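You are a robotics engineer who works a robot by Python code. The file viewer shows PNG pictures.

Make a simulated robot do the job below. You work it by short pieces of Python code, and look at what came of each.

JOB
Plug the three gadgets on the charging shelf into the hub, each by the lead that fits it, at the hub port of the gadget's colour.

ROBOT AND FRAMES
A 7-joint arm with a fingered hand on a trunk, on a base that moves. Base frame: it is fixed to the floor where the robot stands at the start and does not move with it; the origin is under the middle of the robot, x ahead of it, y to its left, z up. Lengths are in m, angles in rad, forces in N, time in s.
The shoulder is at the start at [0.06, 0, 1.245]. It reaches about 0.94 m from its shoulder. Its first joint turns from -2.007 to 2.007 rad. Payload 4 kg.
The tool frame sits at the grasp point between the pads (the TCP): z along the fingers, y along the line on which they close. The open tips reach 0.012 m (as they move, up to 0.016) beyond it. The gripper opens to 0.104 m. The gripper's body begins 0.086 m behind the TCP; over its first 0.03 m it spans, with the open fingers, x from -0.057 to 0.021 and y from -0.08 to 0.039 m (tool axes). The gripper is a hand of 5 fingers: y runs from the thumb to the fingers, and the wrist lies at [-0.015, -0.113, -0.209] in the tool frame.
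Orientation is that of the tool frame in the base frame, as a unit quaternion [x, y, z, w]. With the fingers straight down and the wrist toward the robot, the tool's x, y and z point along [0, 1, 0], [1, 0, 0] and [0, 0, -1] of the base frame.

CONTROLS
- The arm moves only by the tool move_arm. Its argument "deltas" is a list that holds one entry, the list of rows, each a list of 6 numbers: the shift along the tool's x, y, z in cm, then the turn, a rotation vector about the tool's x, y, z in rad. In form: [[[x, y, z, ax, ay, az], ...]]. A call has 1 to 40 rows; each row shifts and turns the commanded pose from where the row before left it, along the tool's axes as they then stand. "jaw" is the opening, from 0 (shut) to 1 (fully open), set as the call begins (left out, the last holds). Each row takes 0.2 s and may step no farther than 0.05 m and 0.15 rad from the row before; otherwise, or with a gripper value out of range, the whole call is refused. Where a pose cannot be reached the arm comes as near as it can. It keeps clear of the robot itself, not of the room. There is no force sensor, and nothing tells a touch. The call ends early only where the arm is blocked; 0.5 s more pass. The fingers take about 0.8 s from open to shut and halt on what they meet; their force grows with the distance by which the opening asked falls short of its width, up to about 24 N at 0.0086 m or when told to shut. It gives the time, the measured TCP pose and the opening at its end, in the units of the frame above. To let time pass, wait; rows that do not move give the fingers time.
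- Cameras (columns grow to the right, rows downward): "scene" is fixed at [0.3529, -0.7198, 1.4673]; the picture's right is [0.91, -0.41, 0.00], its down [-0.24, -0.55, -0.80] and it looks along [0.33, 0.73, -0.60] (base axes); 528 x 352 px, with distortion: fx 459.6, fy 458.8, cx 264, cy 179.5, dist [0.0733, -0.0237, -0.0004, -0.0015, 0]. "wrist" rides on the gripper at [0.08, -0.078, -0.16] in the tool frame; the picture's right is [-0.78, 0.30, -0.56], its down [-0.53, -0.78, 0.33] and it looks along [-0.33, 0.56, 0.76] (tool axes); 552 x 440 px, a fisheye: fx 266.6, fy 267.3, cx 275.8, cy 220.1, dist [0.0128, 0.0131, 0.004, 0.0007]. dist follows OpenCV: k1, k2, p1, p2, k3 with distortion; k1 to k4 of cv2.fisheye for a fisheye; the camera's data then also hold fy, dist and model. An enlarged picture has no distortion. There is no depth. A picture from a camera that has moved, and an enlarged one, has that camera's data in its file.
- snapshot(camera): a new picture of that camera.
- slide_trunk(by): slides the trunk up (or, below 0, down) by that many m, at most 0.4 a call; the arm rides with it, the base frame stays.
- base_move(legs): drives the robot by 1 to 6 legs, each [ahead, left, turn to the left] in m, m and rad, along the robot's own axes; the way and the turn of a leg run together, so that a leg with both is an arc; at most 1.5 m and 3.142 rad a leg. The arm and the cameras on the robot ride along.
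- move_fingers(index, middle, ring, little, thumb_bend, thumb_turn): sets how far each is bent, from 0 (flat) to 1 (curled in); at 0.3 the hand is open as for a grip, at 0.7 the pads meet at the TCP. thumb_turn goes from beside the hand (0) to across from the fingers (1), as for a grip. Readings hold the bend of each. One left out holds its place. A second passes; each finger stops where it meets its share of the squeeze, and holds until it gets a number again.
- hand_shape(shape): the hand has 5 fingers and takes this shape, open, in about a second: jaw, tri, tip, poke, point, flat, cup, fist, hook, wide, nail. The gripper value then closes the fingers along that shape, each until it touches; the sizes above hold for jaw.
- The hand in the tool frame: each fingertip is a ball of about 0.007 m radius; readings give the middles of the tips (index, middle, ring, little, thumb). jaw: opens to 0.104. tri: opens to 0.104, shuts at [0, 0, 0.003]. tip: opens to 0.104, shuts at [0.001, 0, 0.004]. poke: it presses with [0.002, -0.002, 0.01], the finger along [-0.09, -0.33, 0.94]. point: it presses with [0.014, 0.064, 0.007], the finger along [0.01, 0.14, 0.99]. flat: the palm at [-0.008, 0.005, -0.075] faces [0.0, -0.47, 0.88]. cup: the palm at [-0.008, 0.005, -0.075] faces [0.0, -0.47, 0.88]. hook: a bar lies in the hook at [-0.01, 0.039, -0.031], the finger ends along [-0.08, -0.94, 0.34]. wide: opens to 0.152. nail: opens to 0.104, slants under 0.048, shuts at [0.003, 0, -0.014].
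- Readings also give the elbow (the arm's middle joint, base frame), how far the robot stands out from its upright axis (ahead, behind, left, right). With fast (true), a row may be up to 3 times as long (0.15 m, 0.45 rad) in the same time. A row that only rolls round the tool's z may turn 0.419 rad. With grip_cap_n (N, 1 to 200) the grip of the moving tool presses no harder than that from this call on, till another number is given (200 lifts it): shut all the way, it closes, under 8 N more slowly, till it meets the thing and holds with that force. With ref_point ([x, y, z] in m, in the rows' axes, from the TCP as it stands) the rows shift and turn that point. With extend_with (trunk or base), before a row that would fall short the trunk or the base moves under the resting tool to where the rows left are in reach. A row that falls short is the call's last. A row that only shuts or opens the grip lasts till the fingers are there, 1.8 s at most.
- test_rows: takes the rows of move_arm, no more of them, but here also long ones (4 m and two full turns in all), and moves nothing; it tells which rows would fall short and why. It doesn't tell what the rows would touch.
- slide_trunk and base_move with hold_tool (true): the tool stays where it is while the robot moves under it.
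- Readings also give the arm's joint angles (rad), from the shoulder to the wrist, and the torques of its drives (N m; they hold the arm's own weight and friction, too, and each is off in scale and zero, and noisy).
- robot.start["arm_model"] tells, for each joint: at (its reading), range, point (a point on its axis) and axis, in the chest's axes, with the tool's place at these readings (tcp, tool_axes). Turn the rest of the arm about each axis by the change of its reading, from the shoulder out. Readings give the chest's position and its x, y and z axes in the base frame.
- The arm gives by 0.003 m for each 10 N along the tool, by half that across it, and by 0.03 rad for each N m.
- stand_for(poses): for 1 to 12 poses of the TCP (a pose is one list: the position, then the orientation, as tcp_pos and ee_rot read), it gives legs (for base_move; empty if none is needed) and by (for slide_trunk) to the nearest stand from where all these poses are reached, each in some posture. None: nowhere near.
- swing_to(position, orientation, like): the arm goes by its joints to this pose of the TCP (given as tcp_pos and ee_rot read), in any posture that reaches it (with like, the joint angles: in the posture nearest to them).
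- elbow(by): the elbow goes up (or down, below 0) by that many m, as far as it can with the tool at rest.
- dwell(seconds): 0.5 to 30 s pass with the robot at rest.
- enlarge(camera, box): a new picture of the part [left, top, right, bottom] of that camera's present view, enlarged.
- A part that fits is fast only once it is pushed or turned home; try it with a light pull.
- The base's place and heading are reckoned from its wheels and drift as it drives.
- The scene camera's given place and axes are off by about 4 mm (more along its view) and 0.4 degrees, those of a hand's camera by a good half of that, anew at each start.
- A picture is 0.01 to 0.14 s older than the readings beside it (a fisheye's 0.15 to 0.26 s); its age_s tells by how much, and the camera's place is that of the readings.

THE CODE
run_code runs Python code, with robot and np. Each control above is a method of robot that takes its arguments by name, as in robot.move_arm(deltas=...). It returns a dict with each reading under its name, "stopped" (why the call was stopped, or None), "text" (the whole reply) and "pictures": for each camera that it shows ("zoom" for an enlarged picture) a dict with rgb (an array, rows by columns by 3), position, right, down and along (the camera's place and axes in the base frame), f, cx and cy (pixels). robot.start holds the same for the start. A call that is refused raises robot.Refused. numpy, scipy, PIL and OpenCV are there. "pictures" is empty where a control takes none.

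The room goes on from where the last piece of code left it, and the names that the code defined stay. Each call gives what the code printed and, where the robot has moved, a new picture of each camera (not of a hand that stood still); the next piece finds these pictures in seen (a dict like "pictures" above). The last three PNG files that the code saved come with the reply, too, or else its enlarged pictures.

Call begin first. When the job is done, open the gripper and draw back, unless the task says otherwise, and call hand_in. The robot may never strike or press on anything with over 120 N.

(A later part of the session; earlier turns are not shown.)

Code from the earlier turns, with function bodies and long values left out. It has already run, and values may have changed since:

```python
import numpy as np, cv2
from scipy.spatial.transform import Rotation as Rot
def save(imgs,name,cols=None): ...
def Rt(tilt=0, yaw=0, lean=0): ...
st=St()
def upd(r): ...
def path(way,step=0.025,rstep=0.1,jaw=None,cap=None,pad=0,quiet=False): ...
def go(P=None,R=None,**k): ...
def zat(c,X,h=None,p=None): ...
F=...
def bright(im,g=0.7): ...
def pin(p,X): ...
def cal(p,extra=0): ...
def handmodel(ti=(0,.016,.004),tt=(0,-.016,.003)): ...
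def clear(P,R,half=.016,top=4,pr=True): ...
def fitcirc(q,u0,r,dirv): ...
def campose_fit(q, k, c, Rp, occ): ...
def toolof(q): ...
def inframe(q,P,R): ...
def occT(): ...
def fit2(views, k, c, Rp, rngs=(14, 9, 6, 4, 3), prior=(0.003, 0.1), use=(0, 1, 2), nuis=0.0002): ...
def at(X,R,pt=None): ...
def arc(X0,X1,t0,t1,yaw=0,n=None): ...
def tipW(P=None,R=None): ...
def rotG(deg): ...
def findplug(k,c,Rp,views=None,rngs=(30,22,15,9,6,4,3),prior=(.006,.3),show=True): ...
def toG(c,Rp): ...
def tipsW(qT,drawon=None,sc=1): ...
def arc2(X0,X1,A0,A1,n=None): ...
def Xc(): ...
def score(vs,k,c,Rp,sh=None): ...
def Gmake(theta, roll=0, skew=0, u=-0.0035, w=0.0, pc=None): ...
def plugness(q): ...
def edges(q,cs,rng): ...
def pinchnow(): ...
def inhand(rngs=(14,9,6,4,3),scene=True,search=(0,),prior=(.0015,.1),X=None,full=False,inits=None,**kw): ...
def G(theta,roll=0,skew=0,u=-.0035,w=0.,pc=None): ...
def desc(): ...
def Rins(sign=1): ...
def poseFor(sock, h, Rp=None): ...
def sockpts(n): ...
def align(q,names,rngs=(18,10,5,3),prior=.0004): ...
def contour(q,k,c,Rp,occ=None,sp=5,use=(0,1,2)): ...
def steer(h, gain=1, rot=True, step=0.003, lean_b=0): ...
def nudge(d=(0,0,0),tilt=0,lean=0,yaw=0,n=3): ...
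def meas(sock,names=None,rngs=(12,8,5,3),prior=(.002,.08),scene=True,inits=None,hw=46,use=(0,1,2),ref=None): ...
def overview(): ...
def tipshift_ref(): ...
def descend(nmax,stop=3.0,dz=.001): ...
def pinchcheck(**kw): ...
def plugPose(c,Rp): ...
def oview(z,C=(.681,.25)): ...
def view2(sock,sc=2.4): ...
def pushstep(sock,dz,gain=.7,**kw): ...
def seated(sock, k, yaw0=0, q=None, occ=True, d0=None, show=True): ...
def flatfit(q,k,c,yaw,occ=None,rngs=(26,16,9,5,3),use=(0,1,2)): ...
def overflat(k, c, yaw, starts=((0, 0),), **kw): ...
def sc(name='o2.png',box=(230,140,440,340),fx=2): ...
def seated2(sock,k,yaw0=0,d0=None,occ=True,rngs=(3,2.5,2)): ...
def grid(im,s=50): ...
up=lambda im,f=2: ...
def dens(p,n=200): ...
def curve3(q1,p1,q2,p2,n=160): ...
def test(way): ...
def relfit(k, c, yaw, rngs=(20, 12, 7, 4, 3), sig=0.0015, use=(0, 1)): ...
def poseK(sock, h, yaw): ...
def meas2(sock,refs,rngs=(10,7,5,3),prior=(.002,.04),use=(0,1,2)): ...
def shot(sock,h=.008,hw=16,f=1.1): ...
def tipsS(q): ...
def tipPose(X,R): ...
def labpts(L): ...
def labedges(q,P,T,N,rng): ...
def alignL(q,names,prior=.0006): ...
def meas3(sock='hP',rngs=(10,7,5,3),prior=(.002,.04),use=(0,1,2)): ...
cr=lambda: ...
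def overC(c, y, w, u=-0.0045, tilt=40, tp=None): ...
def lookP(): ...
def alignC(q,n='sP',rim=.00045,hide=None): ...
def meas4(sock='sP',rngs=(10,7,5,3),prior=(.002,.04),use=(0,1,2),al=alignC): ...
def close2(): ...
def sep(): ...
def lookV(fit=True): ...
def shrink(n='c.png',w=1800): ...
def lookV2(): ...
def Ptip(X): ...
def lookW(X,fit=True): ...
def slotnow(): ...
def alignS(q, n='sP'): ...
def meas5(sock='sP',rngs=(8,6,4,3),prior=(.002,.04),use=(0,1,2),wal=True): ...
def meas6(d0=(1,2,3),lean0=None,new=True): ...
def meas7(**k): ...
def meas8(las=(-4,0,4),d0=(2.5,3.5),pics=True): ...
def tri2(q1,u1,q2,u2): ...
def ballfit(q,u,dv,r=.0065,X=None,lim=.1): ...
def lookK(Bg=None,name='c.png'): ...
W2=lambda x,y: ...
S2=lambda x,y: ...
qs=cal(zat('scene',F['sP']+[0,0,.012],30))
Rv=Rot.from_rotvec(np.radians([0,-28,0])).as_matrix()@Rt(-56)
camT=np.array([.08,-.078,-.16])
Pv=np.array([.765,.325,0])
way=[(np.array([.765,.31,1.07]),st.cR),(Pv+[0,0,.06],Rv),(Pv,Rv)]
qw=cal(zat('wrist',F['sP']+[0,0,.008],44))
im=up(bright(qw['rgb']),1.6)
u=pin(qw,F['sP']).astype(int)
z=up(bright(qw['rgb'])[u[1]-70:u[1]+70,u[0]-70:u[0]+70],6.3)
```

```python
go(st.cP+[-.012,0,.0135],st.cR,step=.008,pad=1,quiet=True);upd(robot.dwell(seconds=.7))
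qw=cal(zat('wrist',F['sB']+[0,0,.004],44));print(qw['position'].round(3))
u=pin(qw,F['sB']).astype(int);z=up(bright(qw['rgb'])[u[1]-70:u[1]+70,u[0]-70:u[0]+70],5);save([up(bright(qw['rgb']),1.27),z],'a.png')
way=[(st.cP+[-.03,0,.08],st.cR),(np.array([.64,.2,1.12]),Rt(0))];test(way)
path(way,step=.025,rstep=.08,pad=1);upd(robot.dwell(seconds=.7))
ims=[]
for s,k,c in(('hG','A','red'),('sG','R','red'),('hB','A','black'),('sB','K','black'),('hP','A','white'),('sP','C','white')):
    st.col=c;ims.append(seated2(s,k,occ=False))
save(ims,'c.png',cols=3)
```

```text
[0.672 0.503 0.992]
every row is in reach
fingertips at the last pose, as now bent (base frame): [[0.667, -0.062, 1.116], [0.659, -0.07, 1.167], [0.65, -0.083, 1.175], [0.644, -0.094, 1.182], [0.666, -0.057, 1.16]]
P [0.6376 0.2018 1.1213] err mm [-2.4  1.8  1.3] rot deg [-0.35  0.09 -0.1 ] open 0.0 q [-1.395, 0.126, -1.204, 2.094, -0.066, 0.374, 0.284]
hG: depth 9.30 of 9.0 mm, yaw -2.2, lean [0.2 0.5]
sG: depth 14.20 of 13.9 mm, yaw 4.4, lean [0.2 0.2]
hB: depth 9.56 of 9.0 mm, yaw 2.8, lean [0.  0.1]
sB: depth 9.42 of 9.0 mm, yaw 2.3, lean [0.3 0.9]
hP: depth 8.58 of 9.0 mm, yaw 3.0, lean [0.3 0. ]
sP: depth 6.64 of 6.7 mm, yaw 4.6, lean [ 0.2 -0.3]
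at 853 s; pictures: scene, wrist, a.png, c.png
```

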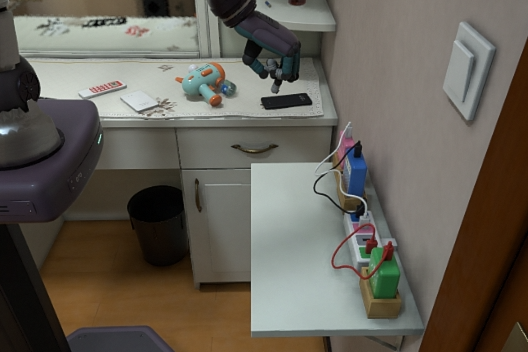

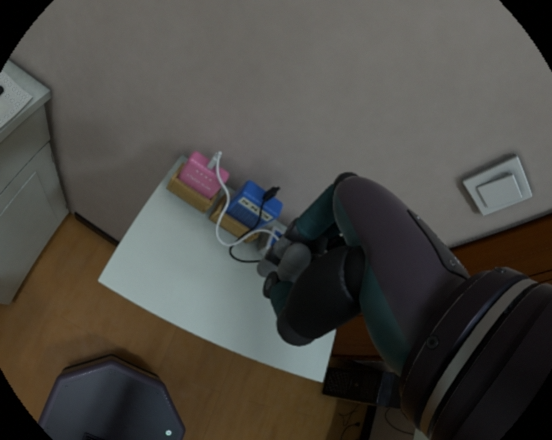

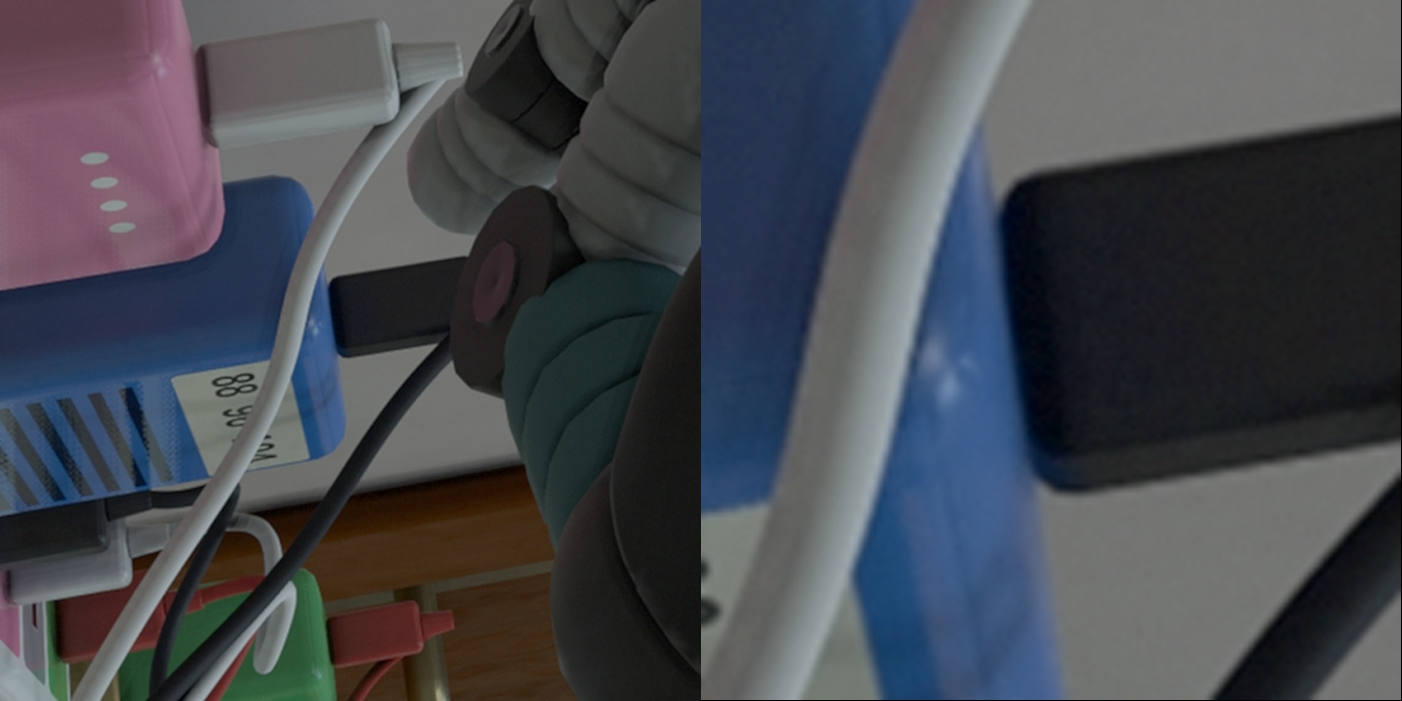

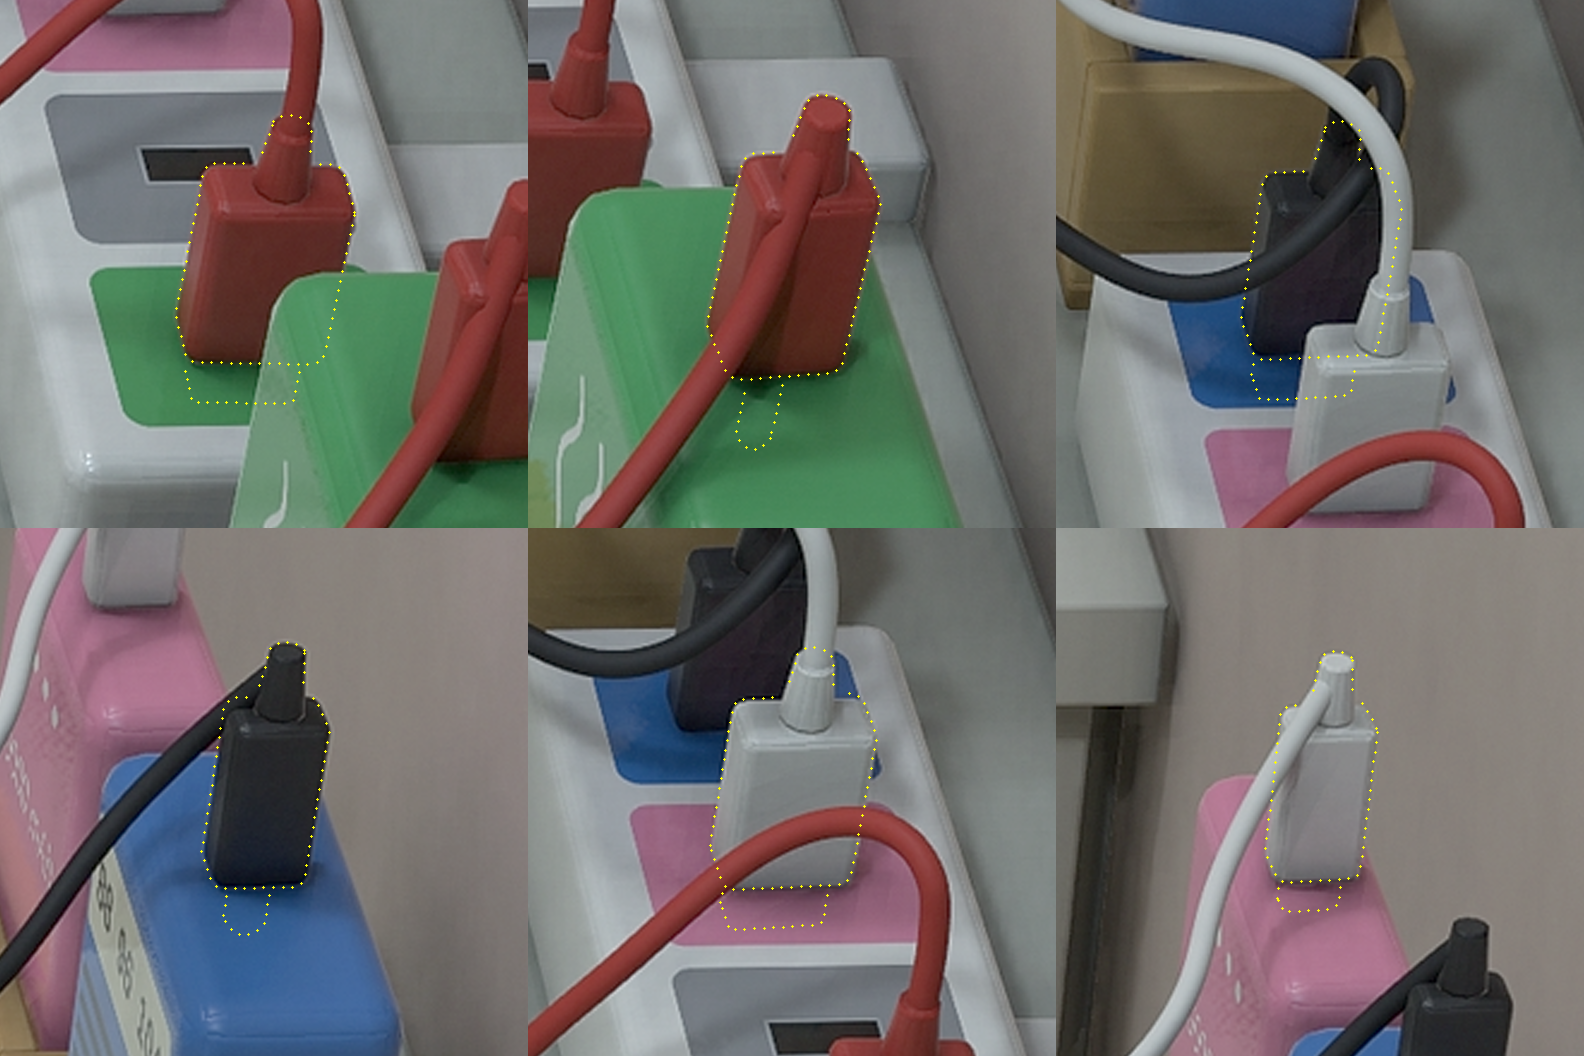

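```python
Rv=Rot.from_euler('z',15,degrees=True).as_matrix()@Rot.from_rotvec(np.radians([0,-35,0])).as_matrix()@Rt(-56)
print((Rv@camT).round(3))
Pv=np.array([.64,.06,0]);Pv[2]=.922-(Rv@camT)[2]+.002;print(Pv,Pv+Rv@camT, Pv+Rv@[-.015,-.113,-.209])
way=[(Pv+[0,.04,.13],Rv),(Pv+[0,0,.06],Rv),(Pv,Rv)];test(way);clear(Pv,Rv,half=.012,top=6);print(handmodel((0,.012,.004),(0,-.012,.003)).keys())
```

```text
[-0.12   0.151 -0.026]
[0.64   0.06   0.9498] [0.5195 0.2114 0.924 ] [0.4363 0.1761 0.9909]
every row is in reach
fingertips at the last pose, as now bent (base frame): [[0.613, -0.195, 0.947], [0.594, -0.156, 0.975], [0.581, -0.157, 0.988], [0.572, -0.157, 0.999], [0.604, -0.155, 0.963]]
 clear [(54.0, 'thumb', 'shelf'), (67.6, 'index', 'shelf'), (68.6, 'cam', 'shelf'), (84.1, 'mid', 'shelf'), (92.1, 'palm', 'shelf'), (95.5, 'ring', 'shelf')]
dict_keys(['index', 'thumb', 'mid', 'ring', 'little', 'palm', 'wrist', 'cam'])
at 853 s; pictures: scene, wrist
```

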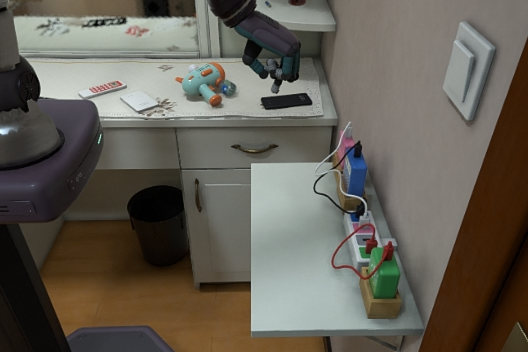

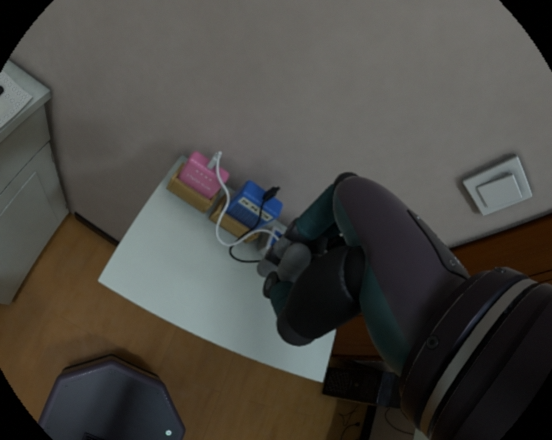

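```python
Pv[0]=.635
way=[(Pv+[0,.04,.13],Rv),(Pv+[0,0,.06],Rv),(Pv,Rv)]
path(way,step=.02,rstep=.07,pad=1);upd(robot.dwell(seconds=.7))
qw=cal(zat('wrist',np.array([.791,.055,.922]),44));print(qw['position'].round(3))
im=np.ascontiguousarray(np.rot90(up(bright(qw['rgb']),1.6)))
zs=[]
for s in('hB','hP','hG'):
    u=pin(qw,F[s]).astype(int);g=np.pad(bright(qw['rgb']),((60,60),(60,60),(0,0)));zs.append(np.ascontiguousarray(np.rot90(up(g[u[1]:u[1]+120,u[0]+10:u[0]+130],5))))
save([im],'a.png');save(zs,'c.png',cols=3)
```

```text
P [0.633  0.0603 0.9499] err mm [-2.   0.3  0.1] rot deg [-0.16 -0.05 -0.23] open 0.0 q [-1.37, 1.574, -0.841, 2.335, 1.1, -0.784, 0.106]
[0.514 0.211 0.923]
at 860 s; pictures: scene, wrist, a.png, c.png
```

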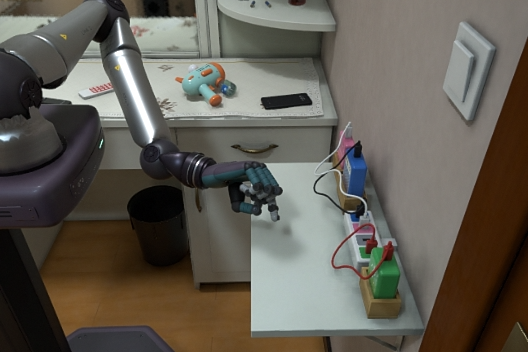

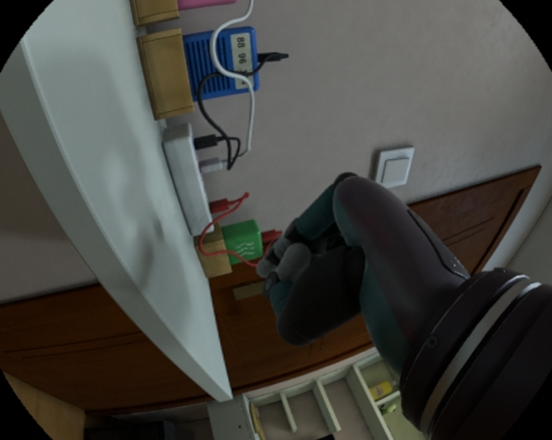

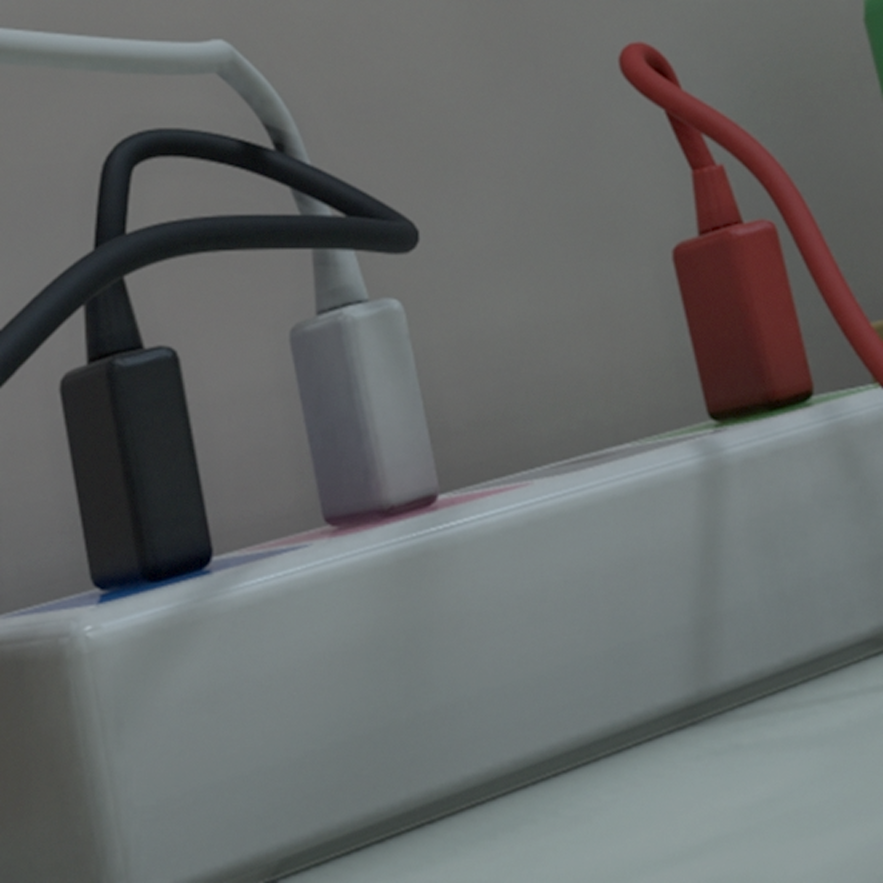

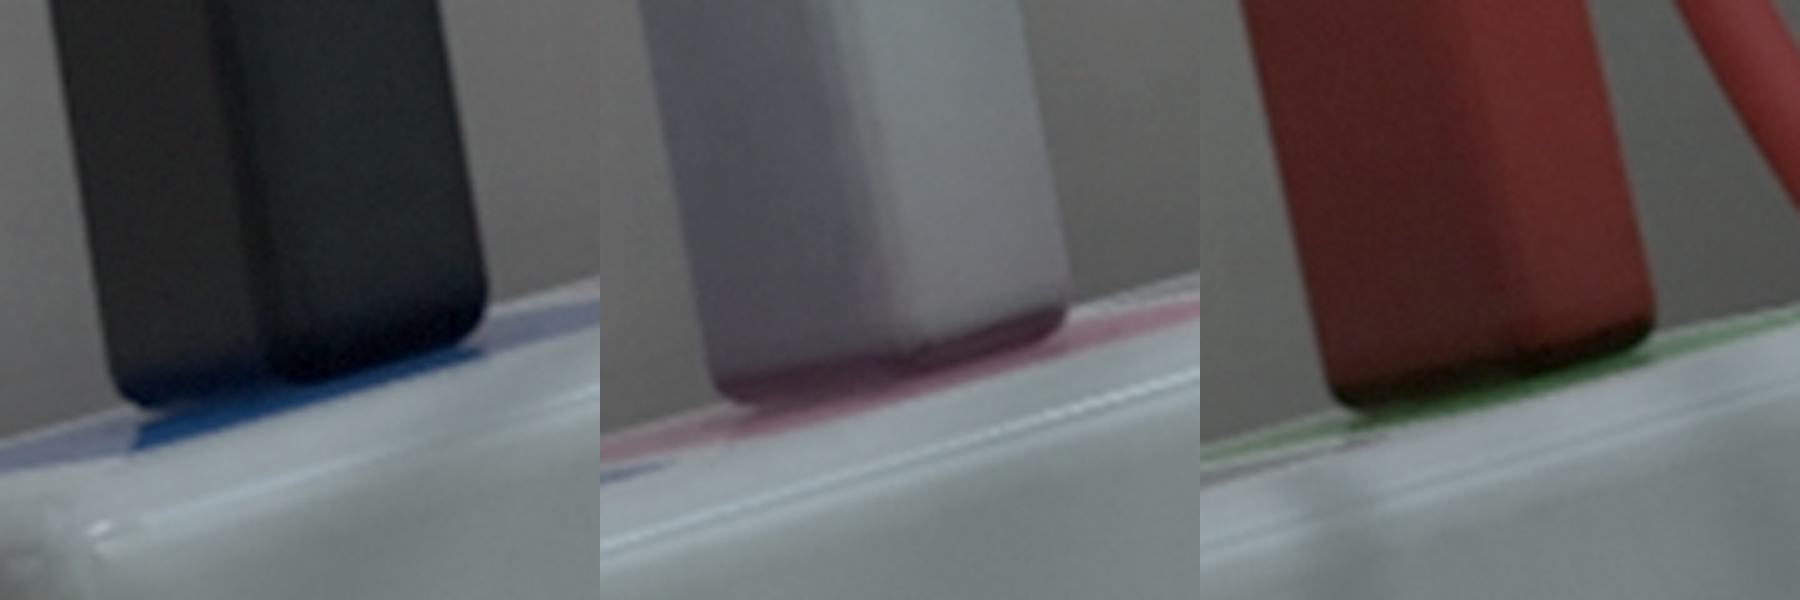

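```python
go(st.cP+[-.005,-.035,.055],st.cR,step=.015,pad=1,quiet=True);upd(robot.dwell(seconds=.7))
qw=cal(zat('wrist',F['sG']+[0,0,.005],44));print(qw['position'].round(3))
save([np.ascontiguousarray(np.rot90(up(bright(qw['rgb']),1.5)))],'a.png')
way=[(np.array([.63,.10,1.08]),st.cR),(np.array([.63,.18,1.14]),Rt(0))];test(way)
path(way,step=.02,rstep=.07,pad=1)
upd(robot.hand_shape(shape='jaw'));go(st.cP,st.cR,jaw=1,pad=4);upd(robot.dwell(seconds=3))
p=robot.snapshot(camera='scene')['pictures']['scene']
save([up(robot.start['pictures']['scene']['rgb'],1.7),up(p['rgb'],1.7)],'b.png')
z=robot.enlarge(camera='scene',box=[230,110,500,330])['pictures']['zoom'];save([up(bright(z['rgb']),2.4)],'c.png')
```

```text
[0.508 0.177 0.979]
every row is in reach
fingertips at the last pose, as now bent (base frame): [[0.65, -0.077, 1.136], [0.642, -0.085, 1.186], [0.633, -0.099, 1.194], [0.627, -0.109, 1.201], [0.649, -0.072, 1.18]]
P [0.6293 0.1802 1.1414] err mm [-0.7  0.2  1.4] rot deg [-0.16 -0.03  0.06] open 0.0 q [-1.627, -0.188, -1.323, 2.096, 2.461, -0.541, -2.402]
P [0.6292 0.1802 1.1413] err mm [-0.8  0.2  1.3] rot deg [-0.16 -0.03  0.06] open 0.098 q [-1.627, -0.187, -1.323, 2.098, 2.461, -0.541, -2.4]
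at 873 s; pictures: scene, wrist, a.png, b.png, c.png
```

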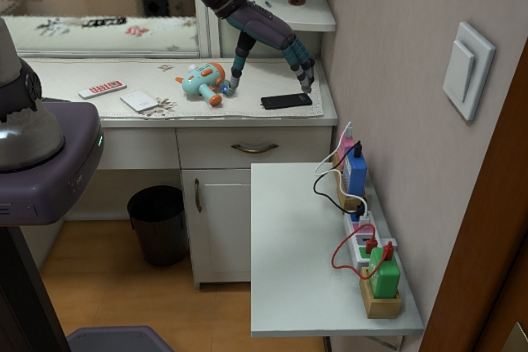

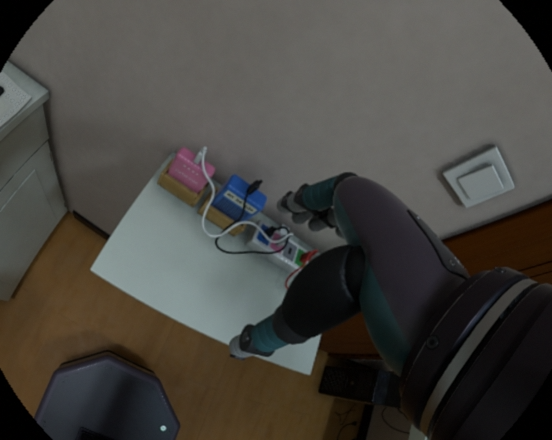

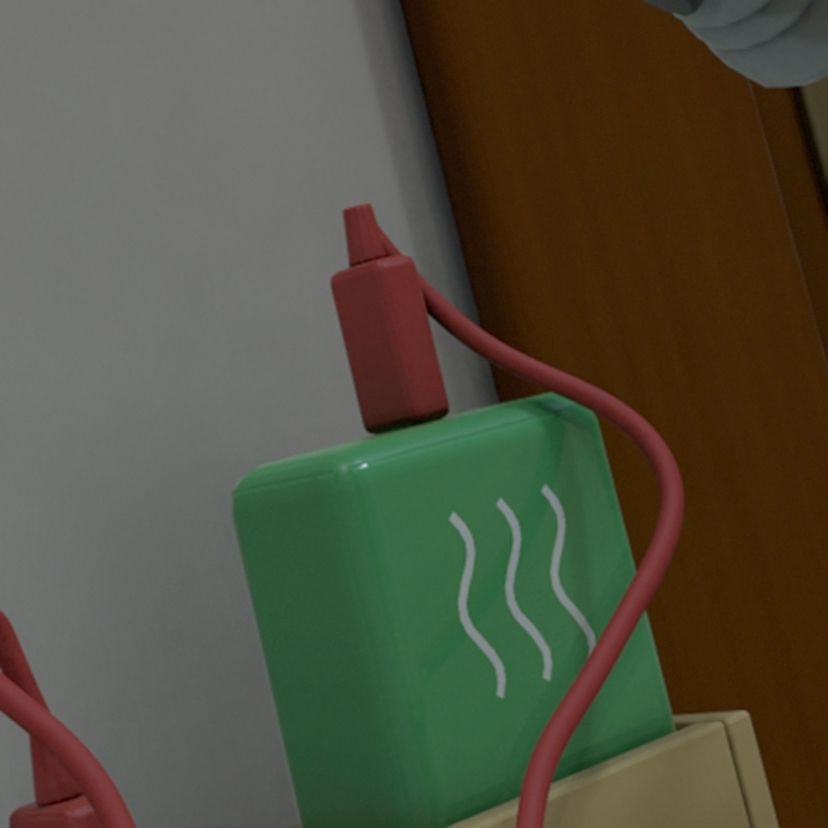

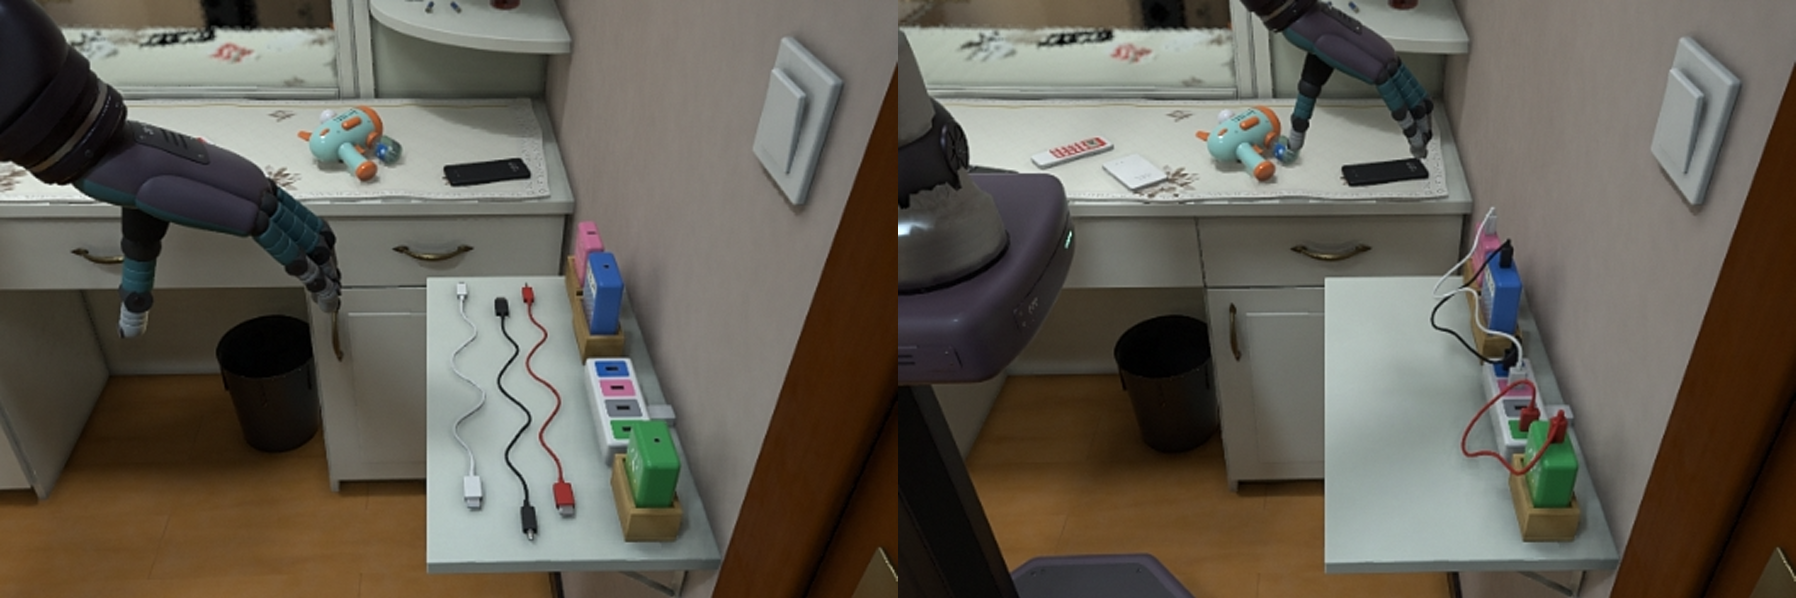

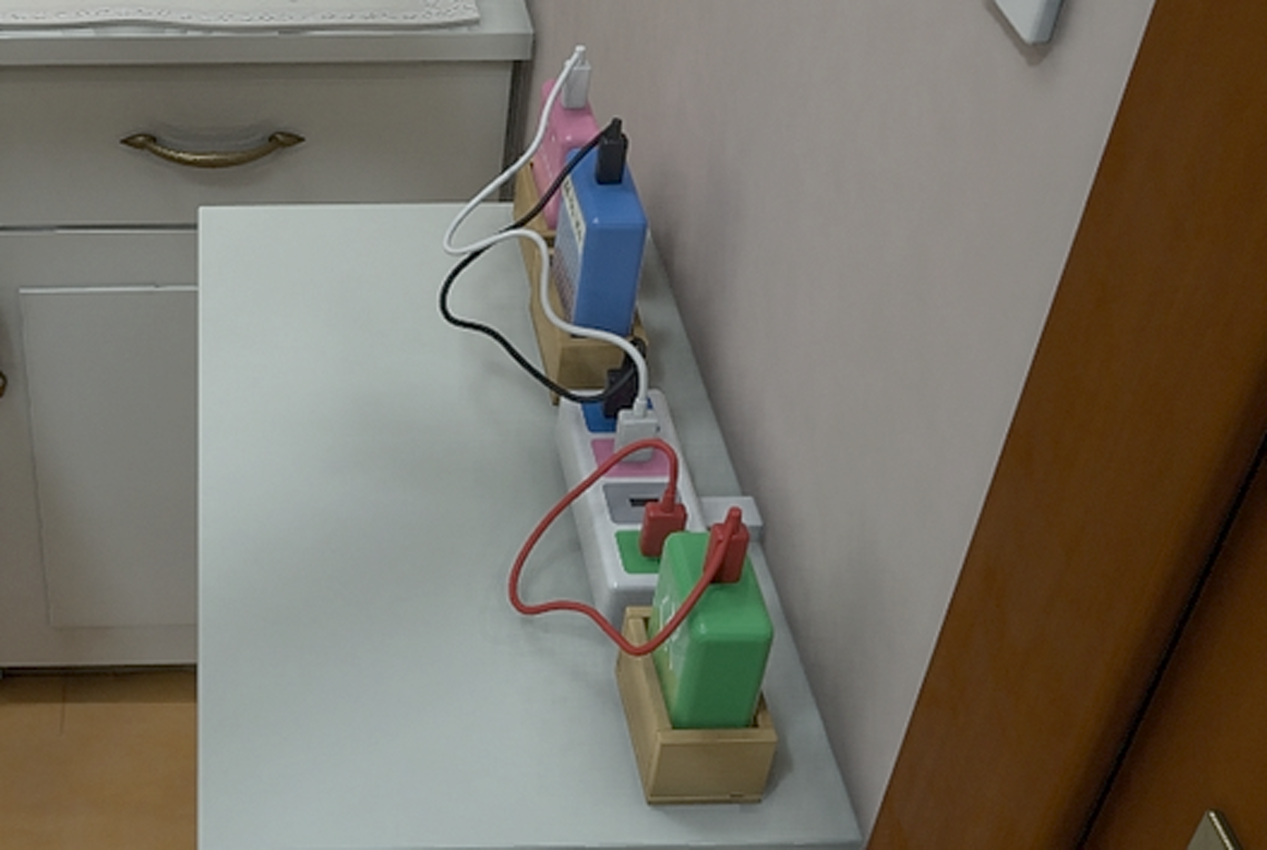

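Request:
hand_in()

```text
Handed in.
```

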